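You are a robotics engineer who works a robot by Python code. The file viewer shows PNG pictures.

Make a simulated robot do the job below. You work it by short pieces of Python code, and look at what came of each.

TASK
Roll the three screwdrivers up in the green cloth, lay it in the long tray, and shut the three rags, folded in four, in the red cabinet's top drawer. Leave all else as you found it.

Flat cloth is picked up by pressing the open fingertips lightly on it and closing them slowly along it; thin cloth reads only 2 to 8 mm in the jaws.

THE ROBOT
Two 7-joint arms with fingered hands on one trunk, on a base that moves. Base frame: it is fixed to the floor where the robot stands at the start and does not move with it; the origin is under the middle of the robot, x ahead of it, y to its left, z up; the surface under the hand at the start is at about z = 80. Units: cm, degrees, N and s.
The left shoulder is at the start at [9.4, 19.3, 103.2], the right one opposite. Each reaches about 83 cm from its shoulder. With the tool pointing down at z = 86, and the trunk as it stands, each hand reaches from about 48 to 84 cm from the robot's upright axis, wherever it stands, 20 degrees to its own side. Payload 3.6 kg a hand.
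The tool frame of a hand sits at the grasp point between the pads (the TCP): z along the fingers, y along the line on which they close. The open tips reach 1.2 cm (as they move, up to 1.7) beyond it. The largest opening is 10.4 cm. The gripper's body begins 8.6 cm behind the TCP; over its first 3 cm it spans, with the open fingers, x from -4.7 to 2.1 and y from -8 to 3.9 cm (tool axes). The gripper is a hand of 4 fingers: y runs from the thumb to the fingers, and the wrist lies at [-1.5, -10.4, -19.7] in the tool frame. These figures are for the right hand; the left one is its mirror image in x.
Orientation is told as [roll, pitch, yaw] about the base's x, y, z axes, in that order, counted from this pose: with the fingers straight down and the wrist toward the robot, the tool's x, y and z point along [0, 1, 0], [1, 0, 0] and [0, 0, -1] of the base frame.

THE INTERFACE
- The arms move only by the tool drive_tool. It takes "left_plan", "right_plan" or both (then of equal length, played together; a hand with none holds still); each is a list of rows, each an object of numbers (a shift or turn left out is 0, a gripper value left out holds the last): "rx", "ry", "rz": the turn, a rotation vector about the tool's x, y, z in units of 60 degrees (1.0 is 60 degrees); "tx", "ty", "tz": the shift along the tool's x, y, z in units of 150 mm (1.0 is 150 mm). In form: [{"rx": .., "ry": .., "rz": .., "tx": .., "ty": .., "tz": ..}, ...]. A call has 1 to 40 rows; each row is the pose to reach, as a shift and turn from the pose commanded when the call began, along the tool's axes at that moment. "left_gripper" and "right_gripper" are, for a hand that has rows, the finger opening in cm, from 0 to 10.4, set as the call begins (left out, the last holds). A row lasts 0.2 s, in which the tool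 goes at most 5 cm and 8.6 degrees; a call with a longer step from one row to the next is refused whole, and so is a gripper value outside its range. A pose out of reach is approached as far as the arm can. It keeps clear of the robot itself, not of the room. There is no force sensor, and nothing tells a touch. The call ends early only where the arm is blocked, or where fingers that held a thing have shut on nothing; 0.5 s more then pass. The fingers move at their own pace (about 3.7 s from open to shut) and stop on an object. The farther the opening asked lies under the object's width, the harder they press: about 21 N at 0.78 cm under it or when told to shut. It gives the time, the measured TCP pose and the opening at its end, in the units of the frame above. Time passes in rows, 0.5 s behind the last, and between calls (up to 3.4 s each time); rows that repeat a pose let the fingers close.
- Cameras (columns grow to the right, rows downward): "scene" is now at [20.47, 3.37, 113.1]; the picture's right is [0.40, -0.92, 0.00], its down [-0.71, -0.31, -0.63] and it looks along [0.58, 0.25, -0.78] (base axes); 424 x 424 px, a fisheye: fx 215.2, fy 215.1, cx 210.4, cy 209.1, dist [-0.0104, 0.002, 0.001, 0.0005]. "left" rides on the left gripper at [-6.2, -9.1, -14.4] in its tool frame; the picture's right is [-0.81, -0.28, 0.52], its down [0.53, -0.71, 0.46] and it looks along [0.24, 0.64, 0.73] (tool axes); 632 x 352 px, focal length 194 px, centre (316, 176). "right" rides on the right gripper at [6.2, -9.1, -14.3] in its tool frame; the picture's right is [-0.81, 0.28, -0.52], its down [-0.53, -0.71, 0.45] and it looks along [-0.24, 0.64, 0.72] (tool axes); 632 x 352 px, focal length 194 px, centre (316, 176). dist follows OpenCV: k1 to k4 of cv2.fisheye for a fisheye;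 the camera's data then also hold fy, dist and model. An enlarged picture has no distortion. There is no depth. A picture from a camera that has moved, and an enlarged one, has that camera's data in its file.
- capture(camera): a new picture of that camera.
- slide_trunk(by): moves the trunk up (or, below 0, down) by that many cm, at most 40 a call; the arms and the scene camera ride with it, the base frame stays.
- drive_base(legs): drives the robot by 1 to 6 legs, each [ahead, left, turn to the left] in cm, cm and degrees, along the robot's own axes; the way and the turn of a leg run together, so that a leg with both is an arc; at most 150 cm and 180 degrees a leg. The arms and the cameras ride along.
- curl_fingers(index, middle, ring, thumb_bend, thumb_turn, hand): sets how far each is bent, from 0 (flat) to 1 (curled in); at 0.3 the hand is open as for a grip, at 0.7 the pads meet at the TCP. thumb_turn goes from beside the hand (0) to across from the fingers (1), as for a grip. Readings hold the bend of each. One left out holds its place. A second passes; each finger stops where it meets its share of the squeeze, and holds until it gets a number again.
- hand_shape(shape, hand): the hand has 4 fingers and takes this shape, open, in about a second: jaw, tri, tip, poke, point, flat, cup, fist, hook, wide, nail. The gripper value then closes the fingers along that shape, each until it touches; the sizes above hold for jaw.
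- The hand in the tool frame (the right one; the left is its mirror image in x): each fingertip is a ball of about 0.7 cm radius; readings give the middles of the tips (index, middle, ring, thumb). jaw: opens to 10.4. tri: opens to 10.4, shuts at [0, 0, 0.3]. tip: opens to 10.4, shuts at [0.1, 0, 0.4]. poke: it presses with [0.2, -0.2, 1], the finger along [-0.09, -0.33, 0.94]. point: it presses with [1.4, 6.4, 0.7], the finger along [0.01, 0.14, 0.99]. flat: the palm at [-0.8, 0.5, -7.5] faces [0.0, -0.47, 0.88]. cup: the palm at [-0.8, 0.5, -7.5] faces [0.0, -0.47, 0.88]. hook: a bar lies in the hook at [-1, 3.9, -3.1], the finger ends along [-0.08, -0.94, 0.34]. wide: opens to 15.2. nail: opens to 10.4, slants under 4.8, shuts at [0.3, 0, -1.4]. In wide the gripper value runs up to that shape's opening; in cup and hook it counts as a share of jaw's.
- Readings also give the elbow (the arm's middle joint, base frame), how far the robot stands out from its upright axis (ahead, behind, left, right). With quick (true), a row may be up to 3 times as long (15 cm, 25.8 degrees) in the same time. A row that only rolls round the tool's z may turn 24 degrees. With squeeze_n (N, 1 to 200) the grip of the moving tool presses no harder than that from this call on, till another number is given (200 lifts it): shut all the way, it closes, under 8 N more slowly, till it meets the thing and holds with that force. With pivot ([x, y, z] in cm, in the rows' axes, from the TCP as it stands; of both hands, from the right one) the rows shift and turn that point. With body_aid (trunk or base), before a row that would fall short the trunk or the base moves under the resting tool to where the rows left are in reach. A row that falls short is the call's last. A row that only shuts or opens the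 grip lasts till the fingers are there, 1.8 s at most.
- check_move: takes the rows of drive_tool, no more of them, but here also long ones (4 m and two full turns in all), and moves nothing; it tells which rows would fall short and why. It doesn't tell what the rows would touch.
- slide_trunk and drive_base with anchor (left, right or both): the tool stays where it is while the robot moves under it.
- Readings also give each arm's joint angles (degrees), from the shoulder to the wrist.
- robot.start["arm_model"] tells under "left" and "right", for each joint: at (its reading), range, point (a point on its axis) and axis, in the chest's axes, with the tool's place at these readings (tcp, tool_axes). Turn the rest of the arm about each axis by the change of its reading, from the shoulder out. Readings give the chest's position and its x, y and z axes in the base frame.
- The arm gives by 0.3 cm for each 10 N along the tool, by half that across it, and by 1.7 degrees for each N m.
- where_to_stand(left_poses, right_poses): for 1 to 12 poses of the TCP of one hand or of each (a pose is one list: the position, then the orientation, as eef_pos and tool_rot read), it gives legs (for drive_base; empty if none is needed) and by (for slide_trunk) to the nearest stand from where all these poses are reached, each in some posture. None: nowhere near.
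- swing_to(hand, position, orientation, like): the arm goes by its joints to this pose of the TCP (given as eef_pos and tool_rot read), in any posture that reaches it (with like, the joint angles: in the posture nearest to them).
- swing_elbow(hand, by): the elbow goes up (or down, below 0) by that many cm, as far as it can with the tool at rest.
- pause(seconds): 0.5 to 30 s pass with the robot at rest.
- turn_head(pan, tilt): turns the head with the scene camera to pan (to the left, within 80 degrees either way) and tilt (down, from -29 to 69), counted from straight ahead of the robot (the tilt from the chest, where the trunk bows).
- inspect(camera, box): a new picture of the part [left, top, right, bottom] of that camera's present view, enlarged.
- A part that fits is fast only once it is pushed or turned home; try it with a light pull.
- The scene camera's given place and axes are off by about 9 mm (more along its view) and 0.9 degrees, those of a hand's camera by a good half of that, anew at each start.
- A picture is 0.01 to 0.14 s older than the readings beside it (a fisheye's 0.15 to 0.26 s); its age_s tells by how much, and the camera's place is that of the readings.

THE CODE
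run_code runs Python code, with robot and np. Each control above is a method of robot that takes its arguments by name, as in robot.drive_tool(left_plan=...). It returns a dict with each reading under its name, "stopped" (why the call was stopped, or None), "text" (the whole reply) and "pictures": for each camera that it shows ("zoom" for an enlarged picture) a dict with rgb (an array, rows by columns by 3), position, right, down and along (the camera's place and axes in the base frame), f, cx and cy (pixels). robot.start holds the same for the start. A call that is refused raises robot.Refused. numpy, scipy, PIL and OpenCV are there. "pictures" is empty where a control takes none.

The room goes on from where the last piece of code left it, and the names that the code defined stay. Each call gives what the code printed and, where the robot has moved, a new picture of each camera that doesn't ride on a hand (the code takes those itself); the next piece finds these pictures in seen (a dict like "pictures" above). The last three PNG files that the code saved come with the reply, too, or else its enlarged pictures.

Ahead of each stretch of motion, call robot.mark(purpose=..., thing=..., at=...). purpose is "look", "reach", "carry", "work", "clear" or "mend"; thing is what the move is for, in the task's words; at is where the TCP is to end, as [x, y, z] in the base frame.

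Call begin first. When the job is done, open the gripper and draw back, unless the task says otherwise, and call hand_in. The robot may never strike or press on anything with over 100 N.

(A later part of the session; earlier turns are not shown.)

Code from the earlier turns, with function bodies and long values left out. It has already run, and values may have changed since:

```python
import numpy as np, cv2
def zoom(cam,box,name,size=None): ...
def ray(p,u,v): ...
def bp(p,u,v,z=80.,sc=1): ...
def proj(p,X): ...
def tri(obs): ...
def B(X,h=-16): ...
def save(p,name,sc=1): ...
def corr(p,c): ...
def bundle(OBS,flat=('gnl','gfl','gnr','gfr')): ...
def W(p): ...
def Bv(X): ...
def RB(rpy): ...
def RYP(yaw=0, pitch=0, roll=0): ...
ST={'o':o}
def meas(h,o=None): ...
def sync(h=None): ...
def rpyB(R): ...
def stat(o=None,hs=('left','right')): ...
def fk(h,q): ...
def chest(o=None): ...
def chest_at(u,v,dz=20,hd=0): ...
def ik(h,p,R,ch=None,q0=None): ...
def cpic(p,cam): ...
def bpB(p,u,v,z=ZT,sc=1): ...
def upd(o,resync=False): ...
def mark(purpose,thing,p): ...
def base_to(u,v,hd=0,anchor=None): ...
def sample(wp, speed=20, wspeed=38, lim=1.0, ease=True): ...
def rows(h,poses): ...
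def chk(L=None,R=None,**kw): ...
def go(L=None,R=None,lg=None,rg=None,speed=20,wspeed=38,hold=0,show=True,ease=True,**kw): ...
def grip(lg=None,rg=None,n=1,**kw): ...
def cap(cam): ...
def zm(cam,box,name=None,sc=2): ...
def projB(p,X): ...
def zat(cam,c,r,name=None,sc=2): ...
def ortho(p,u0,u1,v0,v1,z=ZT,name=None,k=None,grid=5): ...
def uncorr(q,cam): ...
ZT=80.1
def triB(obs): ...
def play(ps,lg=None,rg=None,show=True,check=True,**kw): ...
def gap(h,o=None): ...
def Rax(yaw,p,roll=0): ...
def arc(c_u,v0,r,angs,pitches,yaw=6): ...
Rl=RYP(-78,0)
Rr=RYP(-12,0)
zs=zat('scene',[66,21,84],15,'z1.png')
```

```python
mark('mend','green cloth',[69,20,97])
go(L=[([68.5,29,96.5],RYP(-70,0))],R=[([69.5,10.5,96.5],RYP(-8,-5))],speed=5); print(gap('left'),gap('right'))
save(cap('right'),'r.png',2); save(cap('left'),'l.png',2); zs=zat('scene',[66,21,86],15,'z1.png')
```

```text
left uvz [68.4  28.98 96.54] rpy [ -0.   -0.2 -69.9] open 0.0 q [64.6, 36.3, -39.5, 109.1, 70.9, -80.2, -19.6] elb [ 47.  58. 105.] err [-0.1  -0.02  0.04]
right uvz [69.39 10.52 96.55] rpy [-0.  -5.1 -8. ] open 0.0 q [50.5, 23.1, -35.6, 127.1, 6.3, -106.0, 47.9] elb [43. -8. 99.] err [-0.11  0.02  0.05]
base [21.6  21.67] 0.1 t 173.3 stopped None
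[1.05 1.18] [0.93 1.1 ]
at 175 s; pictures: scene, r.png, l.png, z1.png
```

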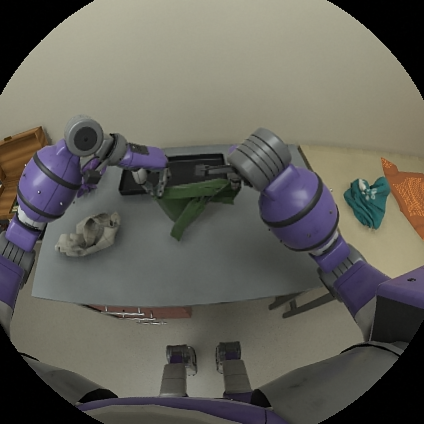

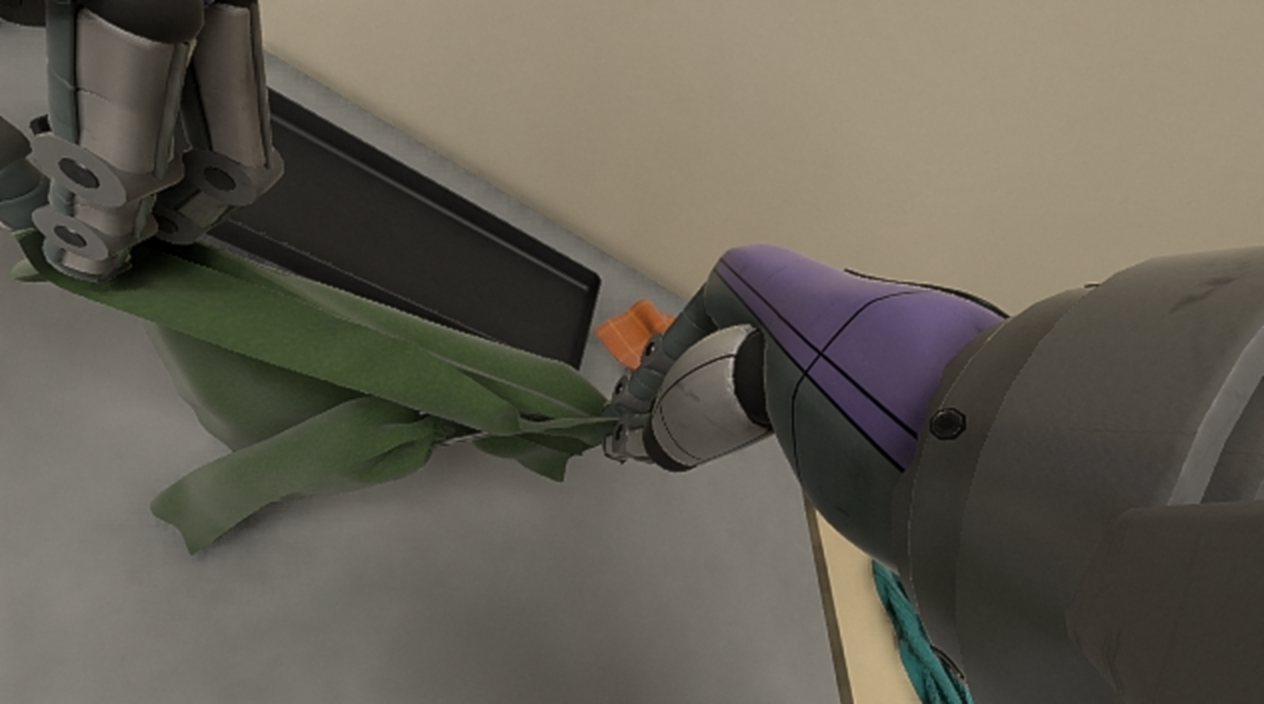

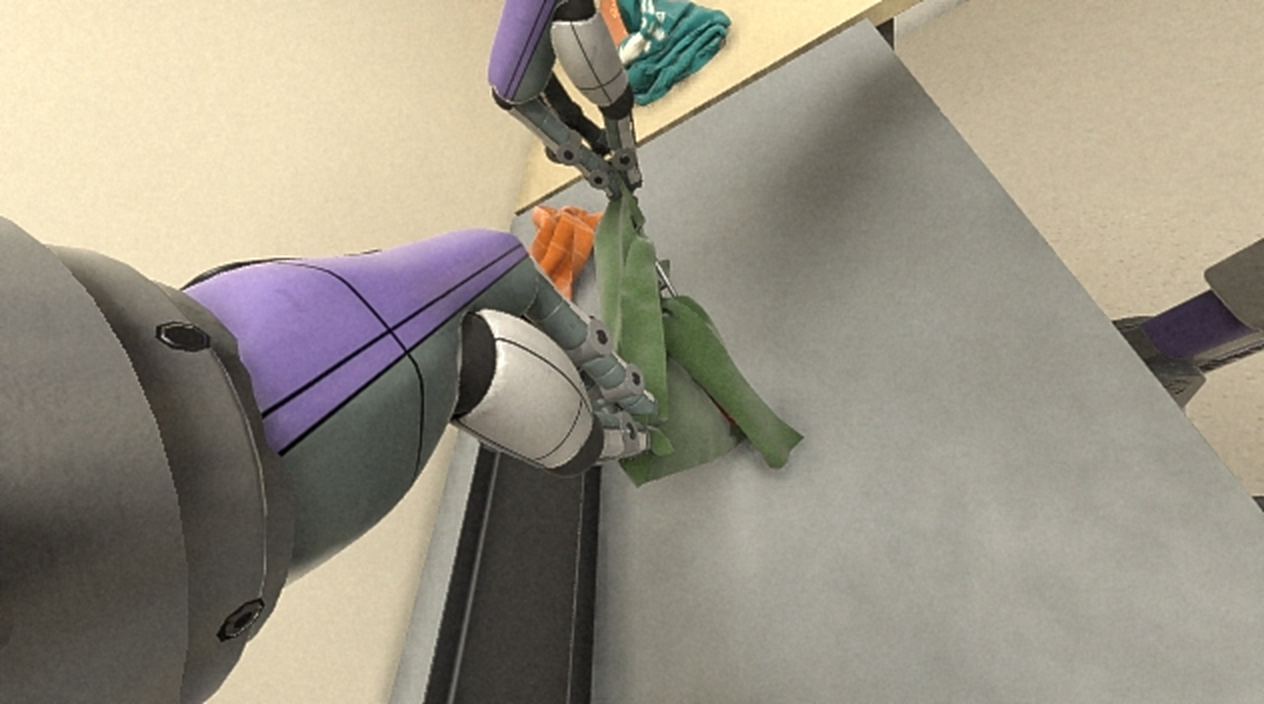

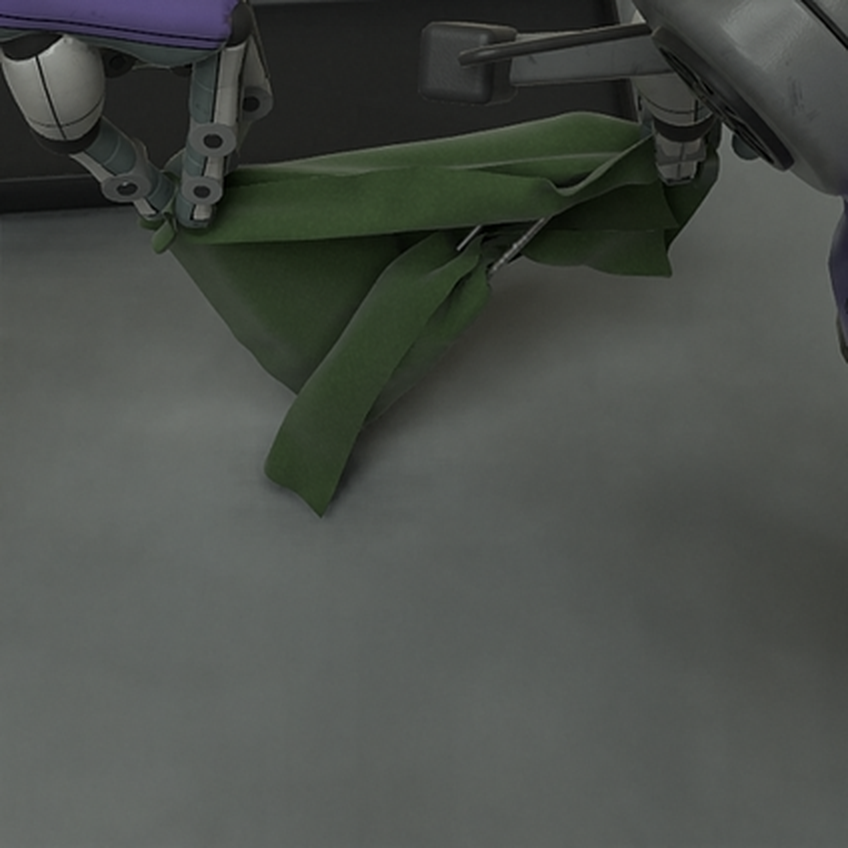

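```python
go(L=[([69,28.5,102],RYP(-62,-10))],R=[([70,9.8,102],RYP(-4,-15))],speed=4); print(gap('left'),gap('right'))
save(cap('right'),'r.png',2); save(cap('left'),'l.png',2); zs=zat('scene',[66,19,88],15,'z1.png')
```

```text
left uvz [ 68.9   28.5  102.02] rpy [ -0.   -9.8 -62.1] open 0.0 q [63.0, 38.5, -32.7, 116.0, 70.9, -75.9, -10.4] elb [ 46.  59. 106.] err [-0.1  -0.    0.02]
right uvz [ 69.9    9.81 102.07] rpy [  0.2 -14.9  -4.1] open 0.0 q [53.0, 26.7, -34.5, 134.4, 6.3, -104.0, 45.9] elb [ 44. -10. 100.] err [-0.1   0.01  0.07]
base [21.61 21.66] 0.1 t 178.3 stopped None
[1.05 1.18] [0.93 1.1 ]
at 180 s; pictures: scene, r.png, l.png, z1.png
```

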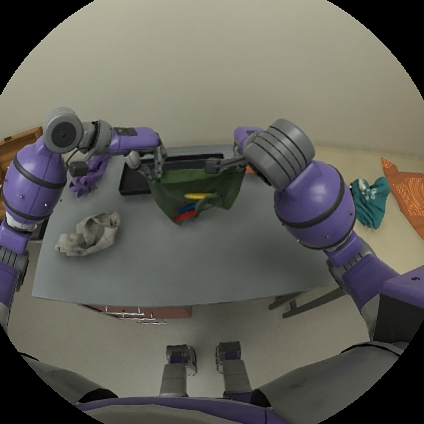

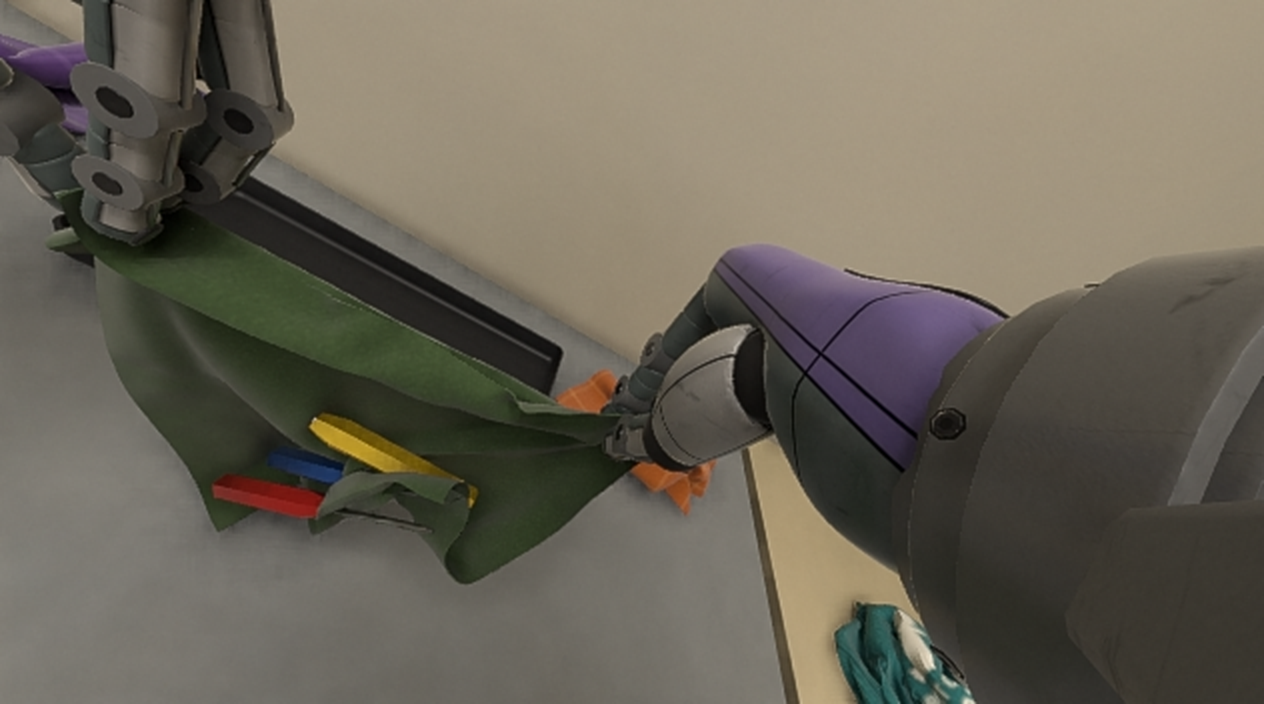

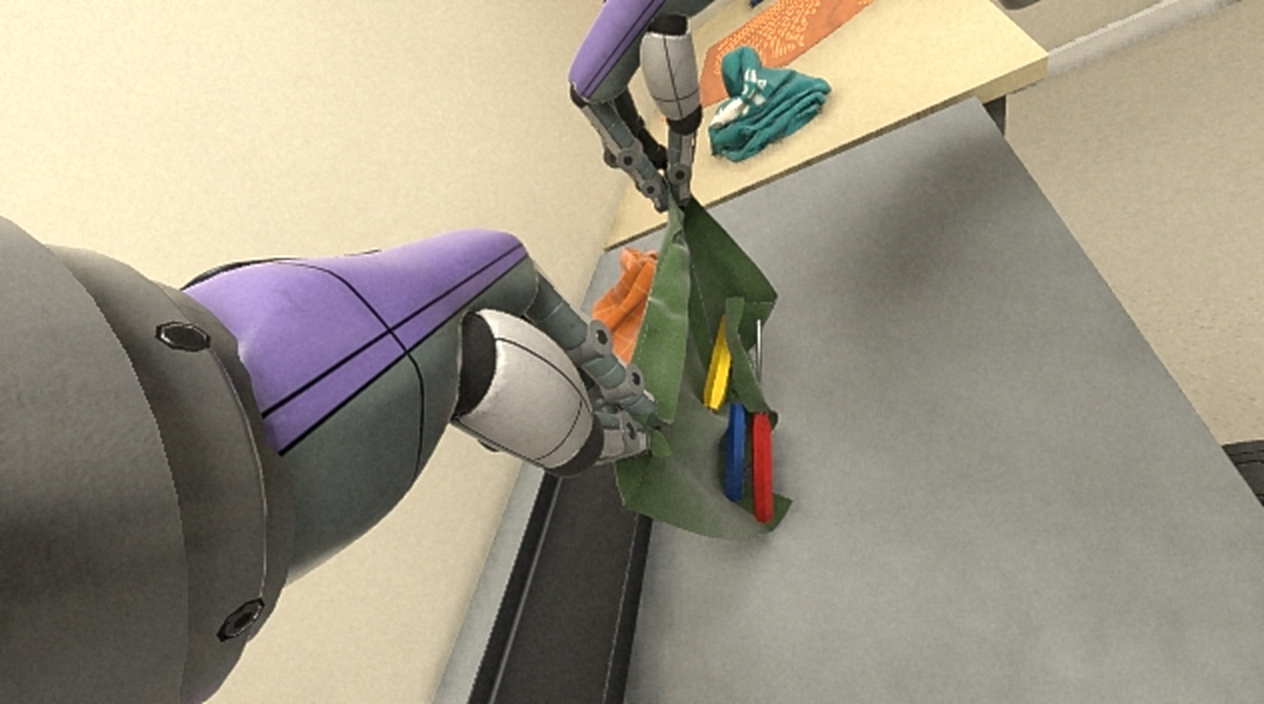

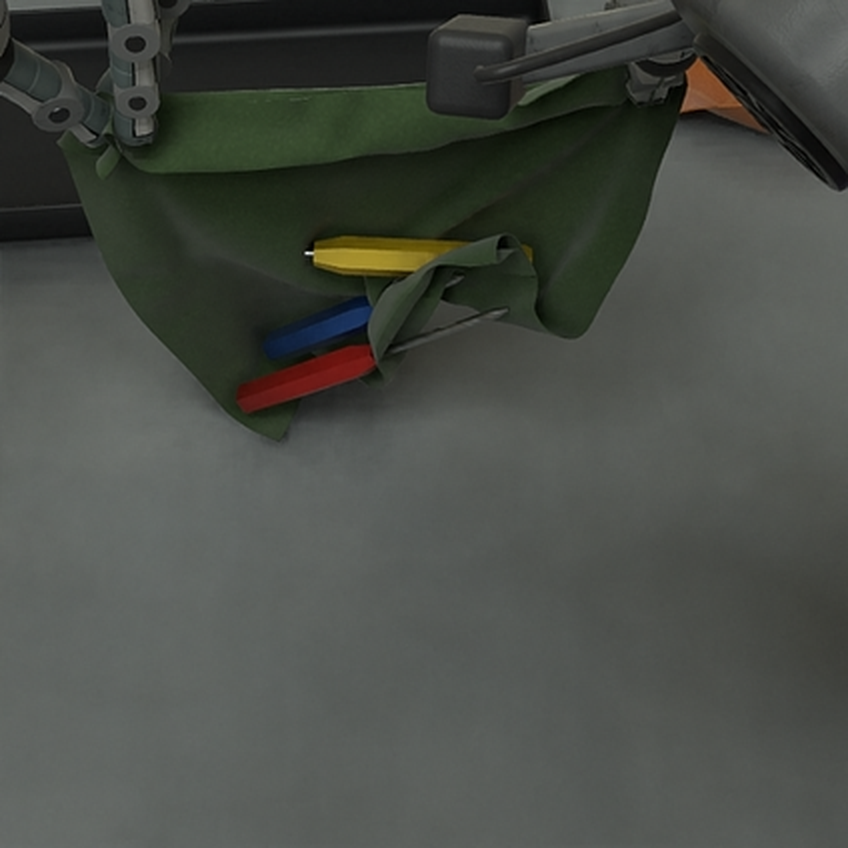

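```python
go(L=[([70,27.5,108],RYP(-50,-25))],R=[([70.5,8.8,108],RYP(0,-28))],speed=4); print(gap('left'),gap('right'))
save(cap('right'),'r.png',2); save(cap('left'),'l.png',2); zs=zat('scene',[68,19,90],15,'z1.png')
```

```text
left uvz [ 69.82  27.47 108.  ] rpy [ -0.1 -25.2 -50. ] open 0.0 q [57.3, 39.0, -24.7, 126.2, 61.1, -66.7, 3.7] elb [ 44.  59. 104.] err [-0.18 -0.03  0.  ]
right uvz [ 70.35   8.86 108.1 ] rpy [  0.  -28.1  -0. ] open 0.0 q [53.5, 30.9, -31.8, 141.7, 4.2, -97.6, 43.5] elb [ 44. -12. 101.] err [-0.15  0.06  0.1 ]
base [21.61 21.66] 0.1 t 183.7 stopped None
[1.05 1.18] [0.93 1.1 ]
at 185 s; pictures: scene, r.png, l.png, z1.png
```

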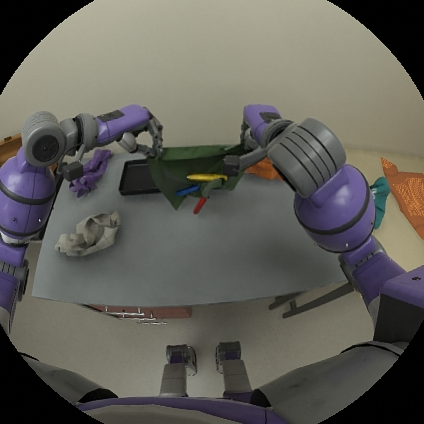

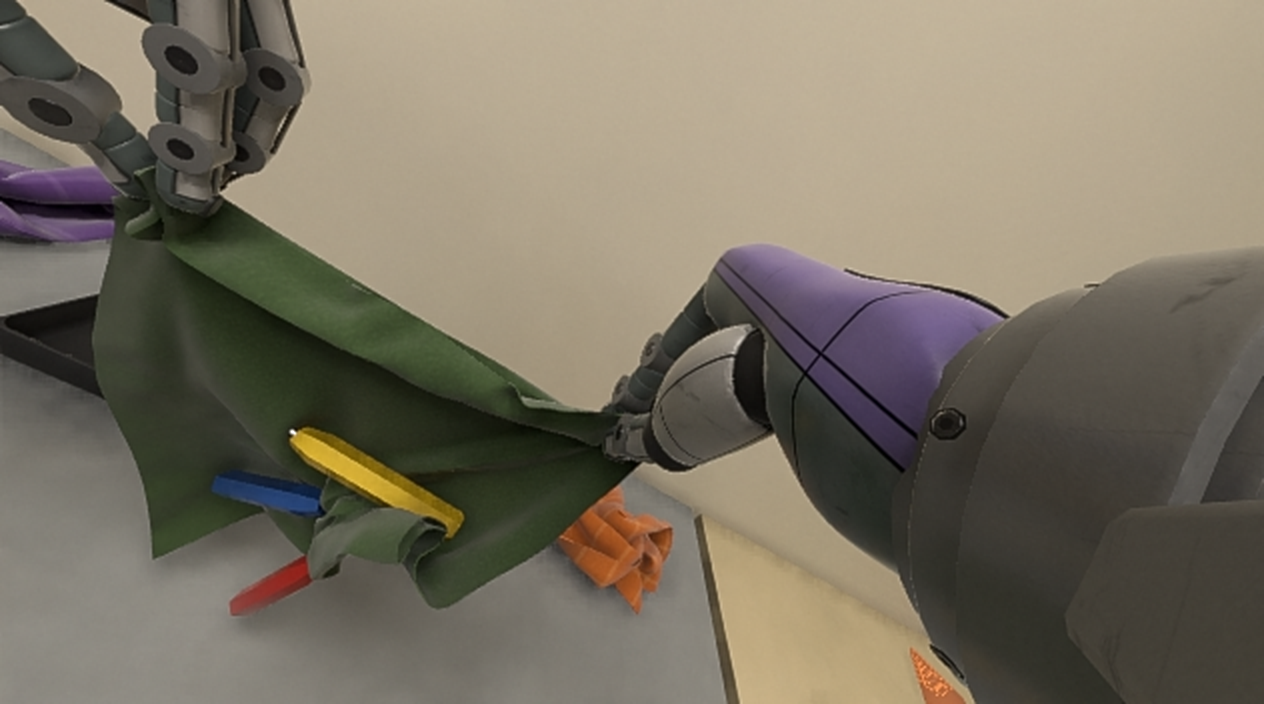

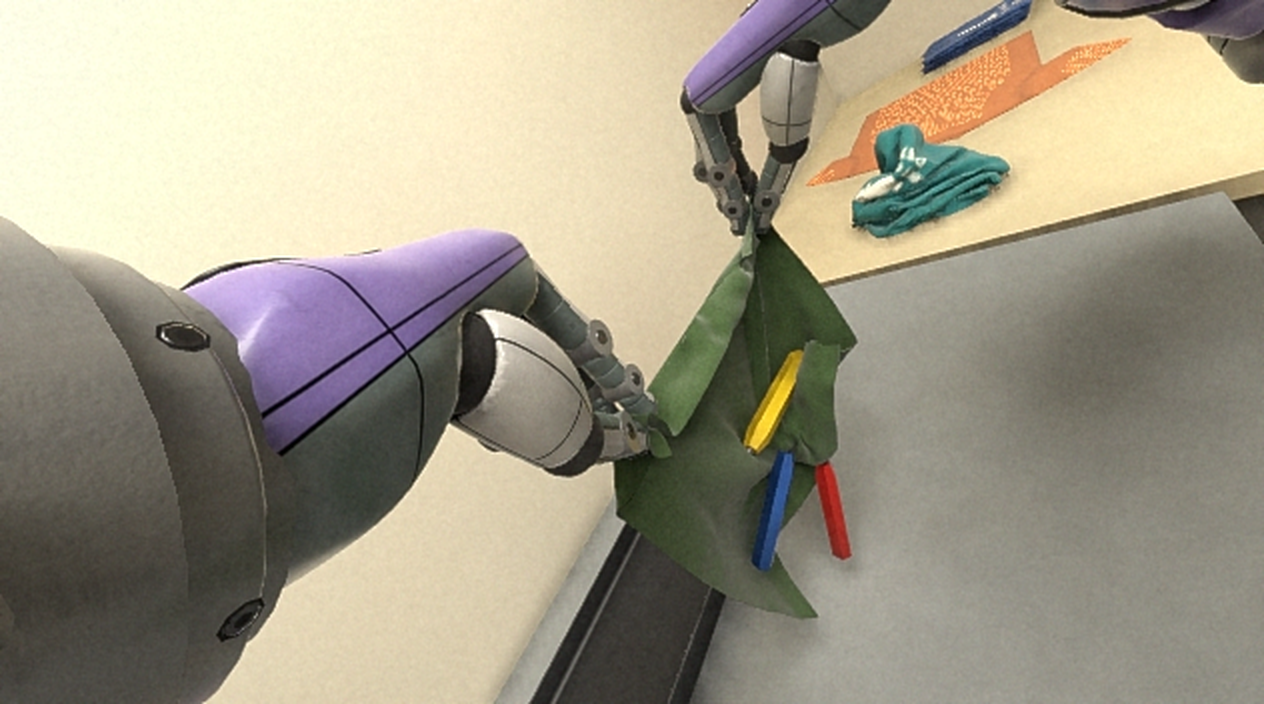

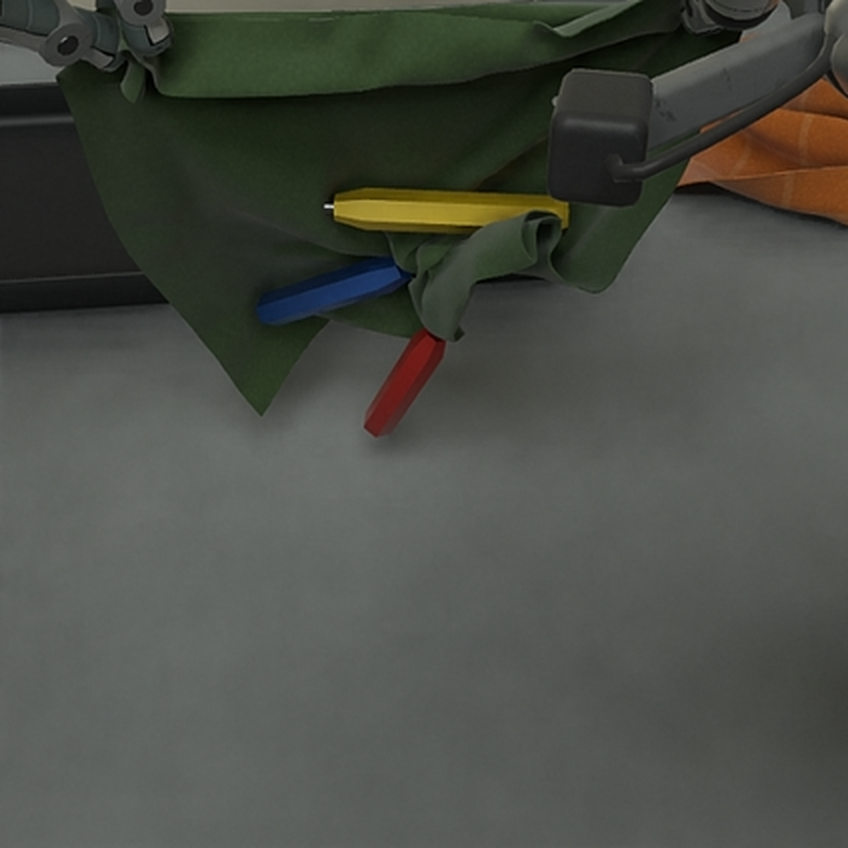

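```python
Rr_=cap('right'); Ll_=cap('left')
print('red butt',triB([(Rr_,236,607,2),(Ll_,842,555,2),(zs,374,430,2)]),'corner',triB([(Rr_,154,558,2),(Ll_,817,616,2),(zs,262,416,2)]),'blue butt',triB([(Rr_,218,484,2),(Ll_,761,567,2),(zs,262,312,2)]),'yel neck',triB([(Rr_,296,436,2),(Ll_,751,448,2),(zs,333,207,2)]))
mark('mend','green cloth',[76,18,83])
base_to(13,21.6)
go(L=[([60,27.6,103],RYP(-52,-22)),([63,27.6,96],RYP(-58,-15)),([69,27.6,89],RYP(-62,-12)),([76,27.6,83],RYP(-62,-12))],
   R=[([60.5,8.9,103],RYP(0,-24)),([63.5,8.9,96],RYP(0,-15)),([69.5,8.9,89],RYP(0,-12)),([76.5,8.9,83],RYP(0,-12))],speed=9)
save(cap('left'),'l.png',2); zs=zat('scene',[65,19,81],16,'z1.png')
```

```text
red butt (array([70.28, 20.72, 82.82]), [0.12, 0.18, 0.13]) corner (array([70.78, 25.94, 83.65]), [0.14, 0.1, 0.13]) blue butt (array([73.12, 25.43, 88.45]), [0.23, 0.13, 0.12]) yel neck (array([70.55, 21.57, 97.89]), [0.15, 0.1, 0.1])
left uvz [76.03 27.56 82.95] rpy [ -0.2 -12.2 -62.1] open 0.0 q [69.2, 15.5, -37.5, 49.7, 77.7, -55.7, -60.5] elb [ 43.  47. 104.] err [ 0.03 -0.04 -0.05]
right uvz [76.47  8.94 82.92] rpy [  0.2 -12.1  -0.1] open 0.0 q [54.8, 19.7, -39.3, 80.6, 5.2, -55.8, 40.2] elb [37. -7. 99.] err [-0.03  0.04 -0.08]
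base [13.24 20.87] -0.2 t 192.4 stopped None
at 192 s; pictures: scene, l.png, z1.png
```

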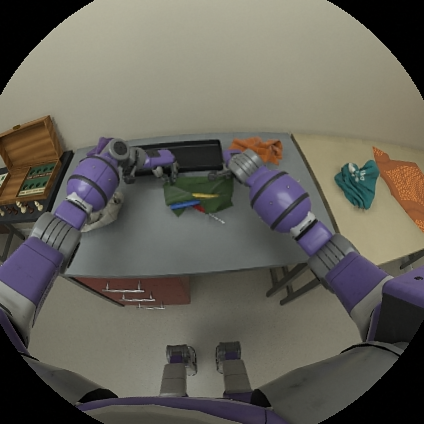

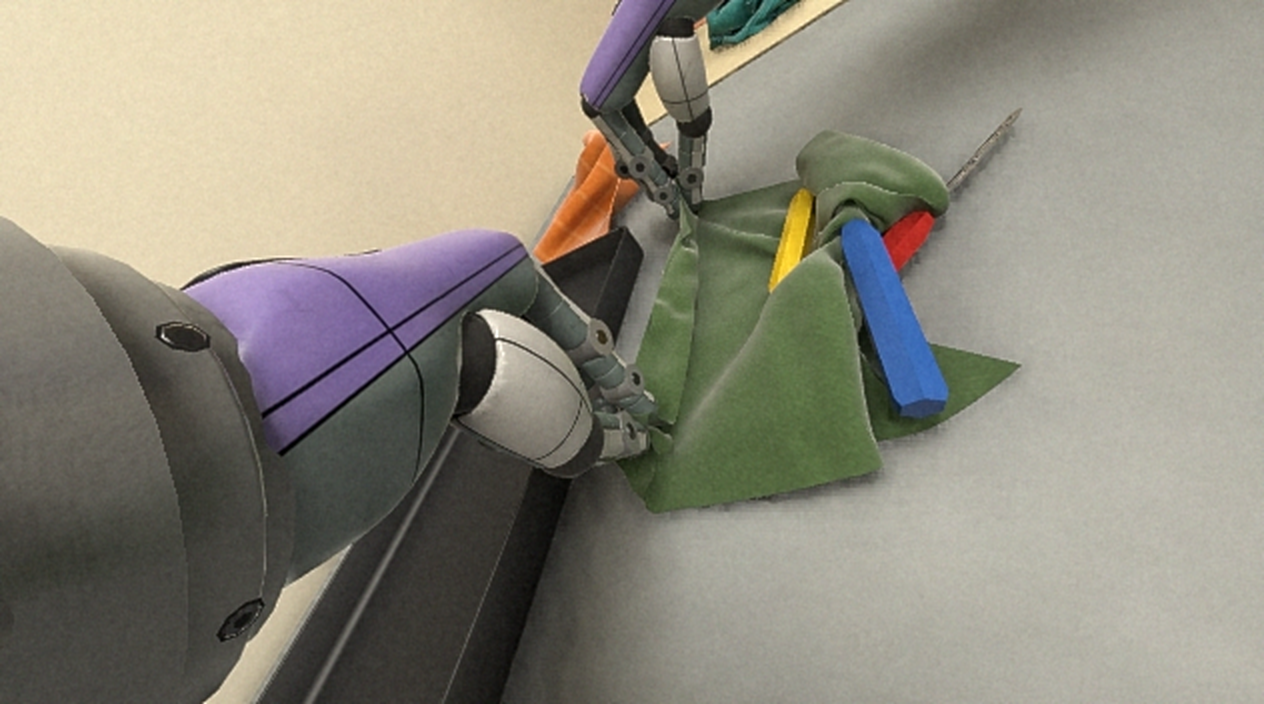

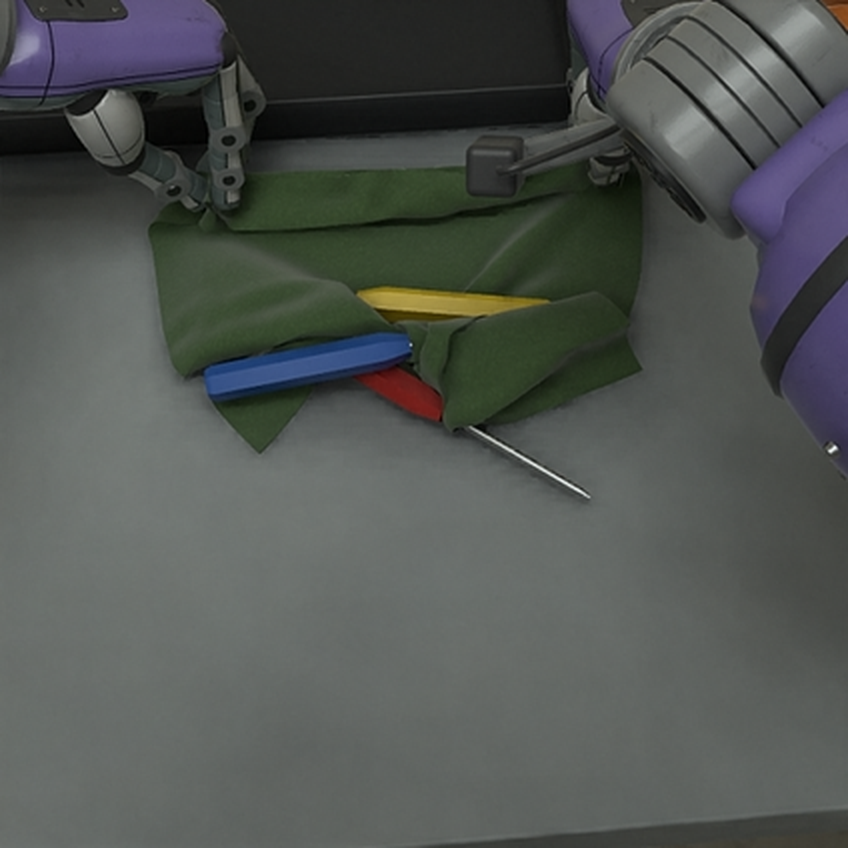

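```python
Ll_=cap('left'); Rr_=cap('right'); save(Rr_,'r.png',2)
print('blue butt',triB([(Ll_,922,406,2),(zs,208,383,2)]),'neck',triB([(Ll_,855,226,2),(zs,411,346,2)]))
print('red neck',triB([(Ll_,930,216,2),(zs,442,412,2)]),'tip',triB([(Ll_,1021,109,2),(zs,591,497,2)]))
print('yel',triB([(Ll_,775,290,2),(zs,360,296,2)]),triB([(Ll_,802,192,2),(zs,548,306,2)]))
```

```text
blue butt (array([64.93, 27.7 , 81.93]), [0.08, 0.08]) neck (array([65.83, 18.8 , 82.62]), [0.11, 0.11])
red neck (array([63.17, 17.66, 81.11]), [0.03, 0.03]) tip (array([58.68, 11.59, 80.81]), [0.11, 0.11])
yel (array([69.37, 20.93, 82.03]), [0.21, 0.21]) (array([68.31, 12.47, 81.6 ]), [0.04, 0.04])
at 192 s; pictures: r.png
```

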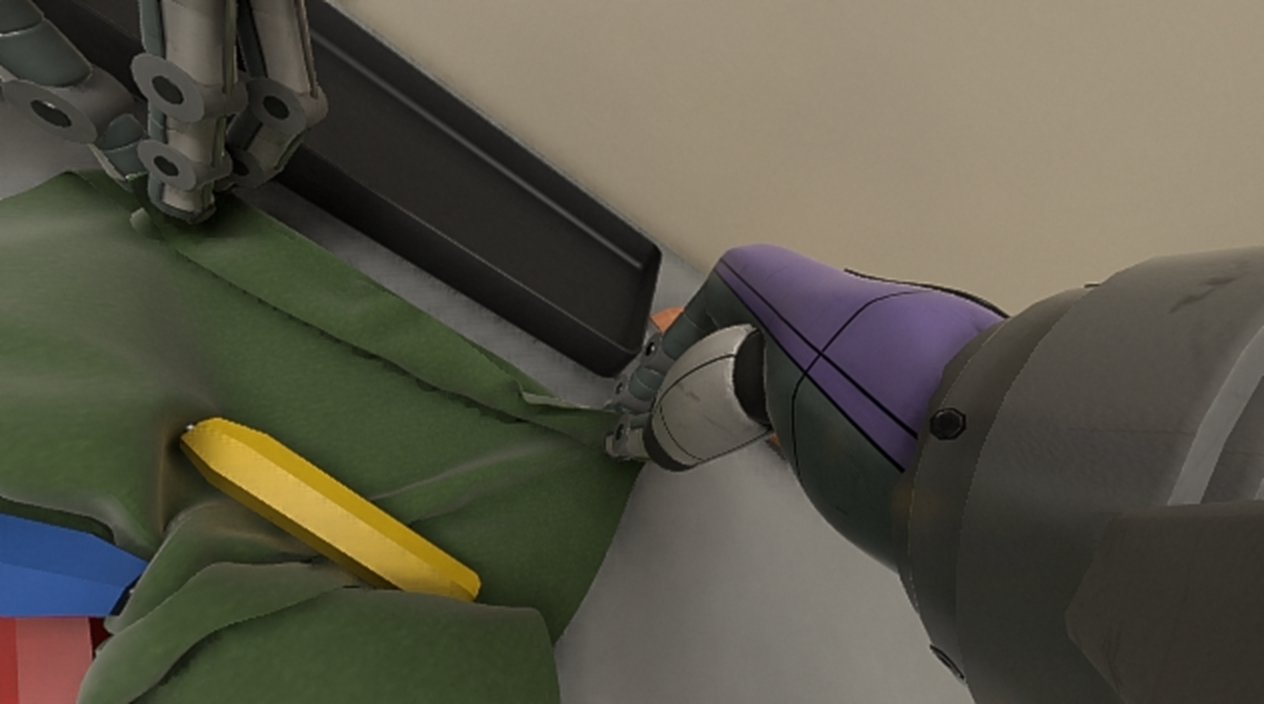

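```python
mark('mend','blue screwdriver',[65,25.5,82.1])
grip(lg=2.3,show=False)
Rl=RYP(6,0)
go(L=[([75.5,28,86.5],RYP(-55,-10),8),([69,27.5,88],RYP(-20,-4)),([64.9,25.6,85.3],Rl)]); print(gap('right'))
Ll_=cap('left'); zm('left',[230,110,450,290],'l.png',2); save(cap('right'),'r.png',2); print(ST['o']['left_fingertips'])
```

```text
left uvz [64.94 25.66 85.32] rpy [ 0.1 -0.1  6.3] open 2.44 q [49.5, 13.1, -43.0, 101.2, 0.3, -88.2, 49.5] elb [35. 46. 97.] err [0.04 0.06 0.02]
base [13.24 20.87] -0.2 t 196.6 stopped None
[0.93 1.1 ]
[[-0.77, 1.89, 0.44], [0.81, 1.96, 0.41], [2.48, -0.76, -5.51], [0.02, -2.01, 0.33]]
at 197 s; pictures: scene, l.png, r.png
```

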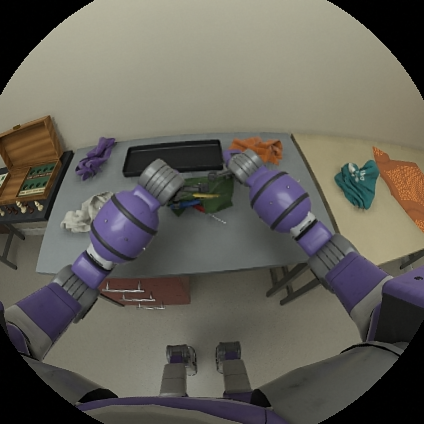

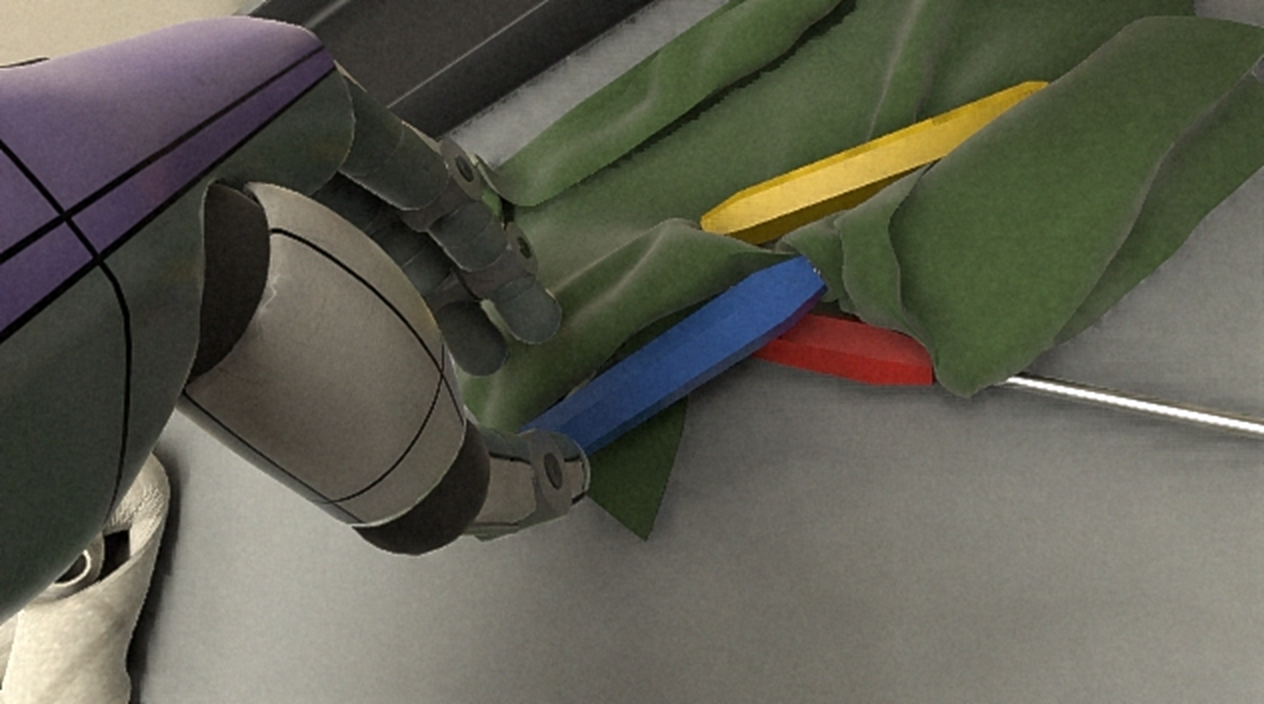

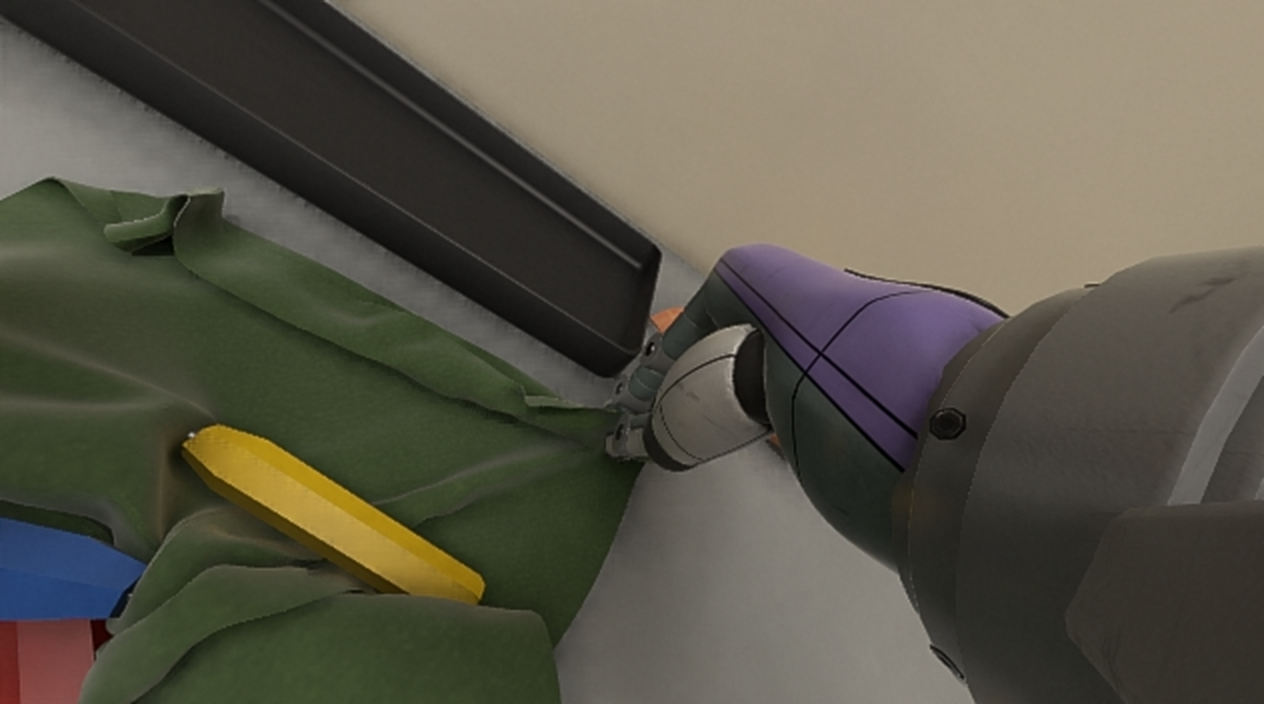

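```python
go(L=[([64.85,25.3,82.15],Rl)],speed=4)
grip(lg=0,squeeze_n=10); print(ST['o']['left_fingertips'])
zm('left',[230,110,450,290],'z2.png',2)
go(L=[([64.6,27,83],Rl),([63,36,84],RYP(9,0))],R=[([76,8.5,83],RYP(0,-12)),([74,5,83],RYP(0,-12))],speed=5); print(gap('right'),ST['o']['left_fingertips'])
save(cap('left'),'l.png',2); zs=zat('scene',[65,21,81],18,'z1.png')
```

```text
left uvz [64.9  25.29 82.15] rpy [0.  0.  6.1] open 2.44 q [47.5, 12.6, -44.0, 97.0, -1.5, -82.8, 50.6] elb [34. 45. 96.] err [ 0.05 -0.01  0.  ]
base [13.24 20.87] -0.2 t 198.0 stopped None
left uvz [64.9  25.29 82.16] rpy [-0.1  0.   6.1] open 0.96 q [47.5, 12.6, -44.0, 97.0, -1.5, -82.8, 50.6] elb [34. 45. 96.] err [ 0.05 -0.01  0.01]
base [13.24 20.87] -0.2 t 199.6 stopped None
[[-0.81, 1.28, 0.4], [0.97, 1.07, 0.35], [2.49, -0.71, -6.25], [0.04, -1.32, 0.29]]
left uvz [63.01 35.97 83.99] rpy [0.  0.1 8.8] open 0.96 q [41.5, 27.5, -35.3, 109.9, 7.1, -83.4, 48.1] elb [31. 54. 97.] err [ 0.01 -0.03 -0.01]
right uvz [73.97  4.97 82.95] rpy [  0.2 -12.1  -0.2] open 0.0 q [49.9, 26.5, -36.9, 88.5, 8.2, -55.9, 39.4] elb [ 34. -10.  99.] err [-0.03 -0.03 -0.05]
base [13.24 20.87] -0.2 t 203.6 stopped None
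[0.93 1.1 ] [[-0.81, 1.28, 0.4], [0.97, 1.07, 0.35], [2.44, -0.46, -6.62], [0.04, -1.32, 0.29]]
at 204 s; pictures: scene, z2.png, l.png, z1.png
```

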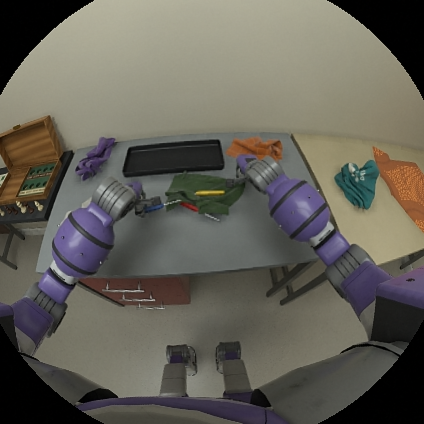

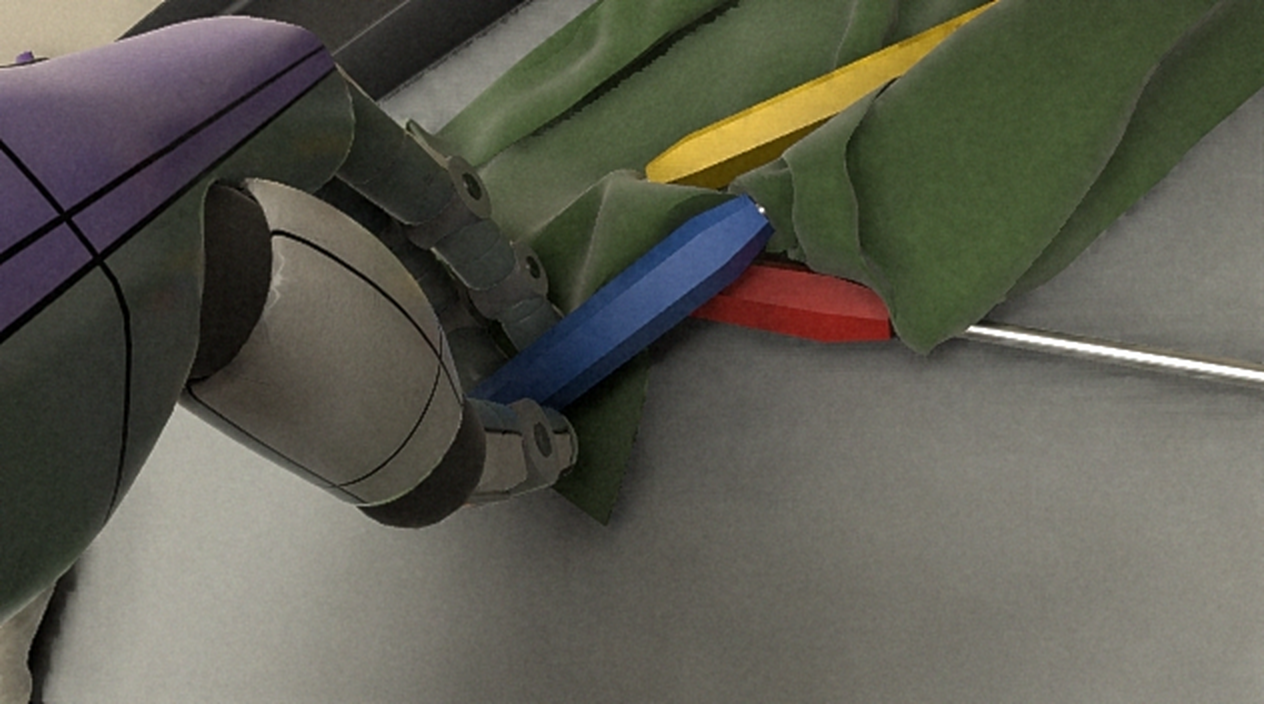

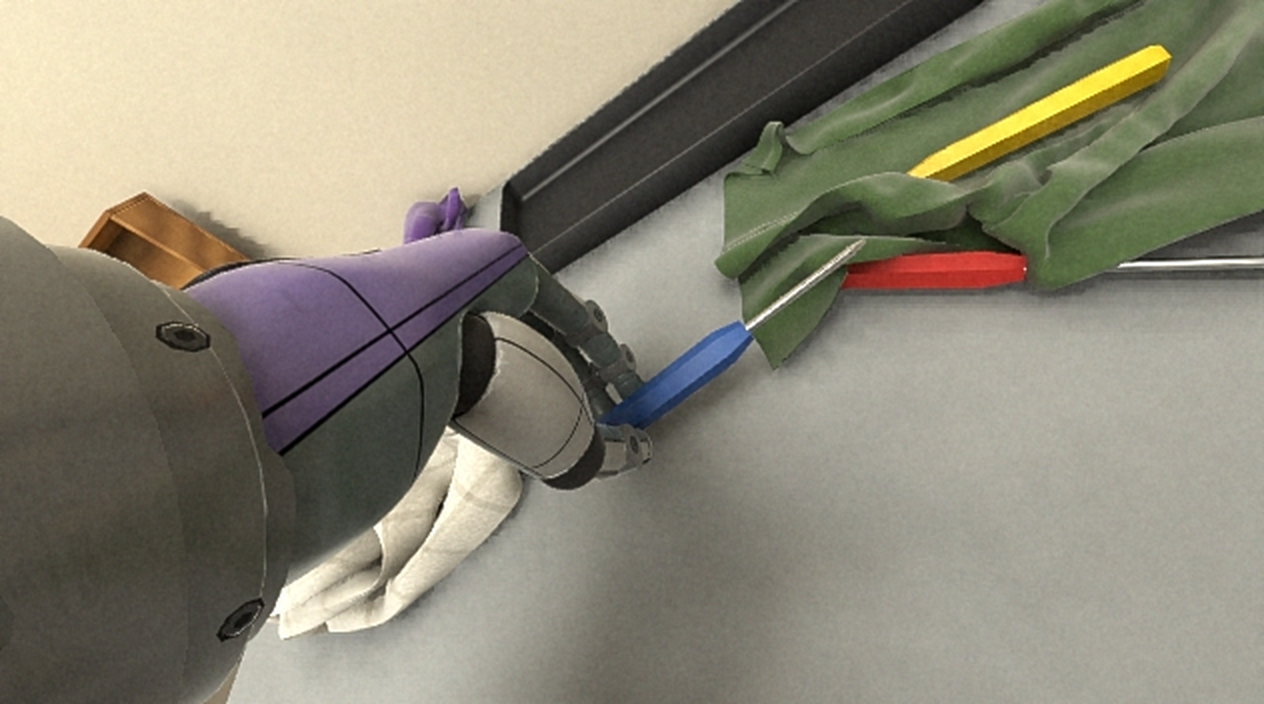

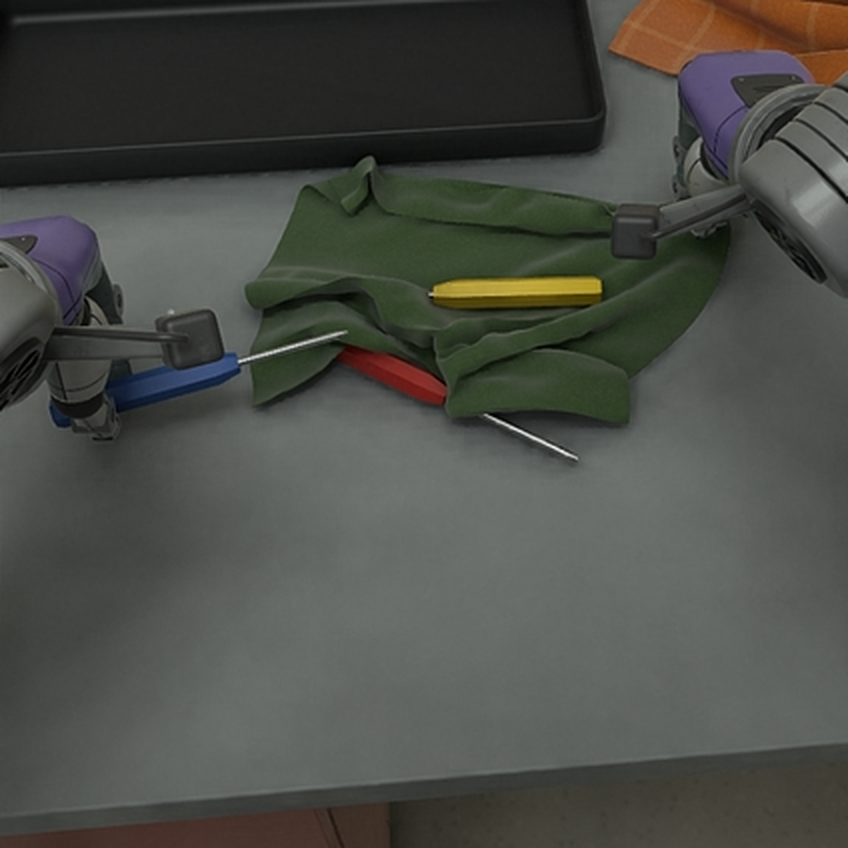

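```python
Ll_=cap('left')
rn,e1=triB([(Ll_,1026,267,2),(zs,445,395,2)]); rt=bpB(zs,579,460,80.8,2); print(rn,e1,rt)
d=(rn-rt); d[2]=0; d/=np.linalg.norm(d); pr=rn+3.3*d; psi=np.degrees(np.arctan2(-d[0],d[1])); print(pr,psi)
mark('mend','blue screwdriver',[54,31,81.3])
go(L=[([58,33,84],RYP(3,0)),([54,31,82.3],RYP(0,0,2)),([54,31,81.35],RYP(0,0,2),4)],speed=10)
grip(lg=2.2,show=False)
mark('mend','red screwdriver',[pr[0],pr[1],82.3])
Rl=RYP(psi,0)
go(L=[([54,31,84.5],RYP(-3,0),8),([60,25,86],RYP(psi/2,0))],show=False)
go(L=[([pr[0],pr[1],84.3],Rl)],lg=0.5,speed=8)
zm('left',[230,110,450,290],'l.png',2); print(ST['o']['left_fingertips'])
```

```text
[63.44 19.67 81.7 ] [0.07, 0.07] [59.6  13.27 80.8 ]
[65.13 22.5  81.7 ] -30.951444504780667
left uvz [53.99 30.98 81.29] rpy [ 1.8 -0.1  0.1] open 0.96 q [31.4, 28.6, -44.1, 121.5, -1.9, -83.8, 50.3] elb [25. 54. 96.] err [-0.01 -0.02 -0.06]
base [13.24 20.87] -0.2 t 205.6 stopped None
left uvz [65.21 22.48 84.24] rpy [ -0.1   0.1 -31. ] open 0.52 q [55.1, 20.0, -47.3, 96.3, 27.0, -69.0, 18.2] elb [37. 49. 99.] err [ 0.08 -0.02 -0.06]
base [13.24 20.87] -0.2 t 210.2 stopped None
[[-0.8, 1.0, 0.42], [0.92, 0.93, 0.42], [2.47, -0.74, -5.58], [0.05, -0.99, 0.31]]
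at 210 s; pictures: scene, l.png
```

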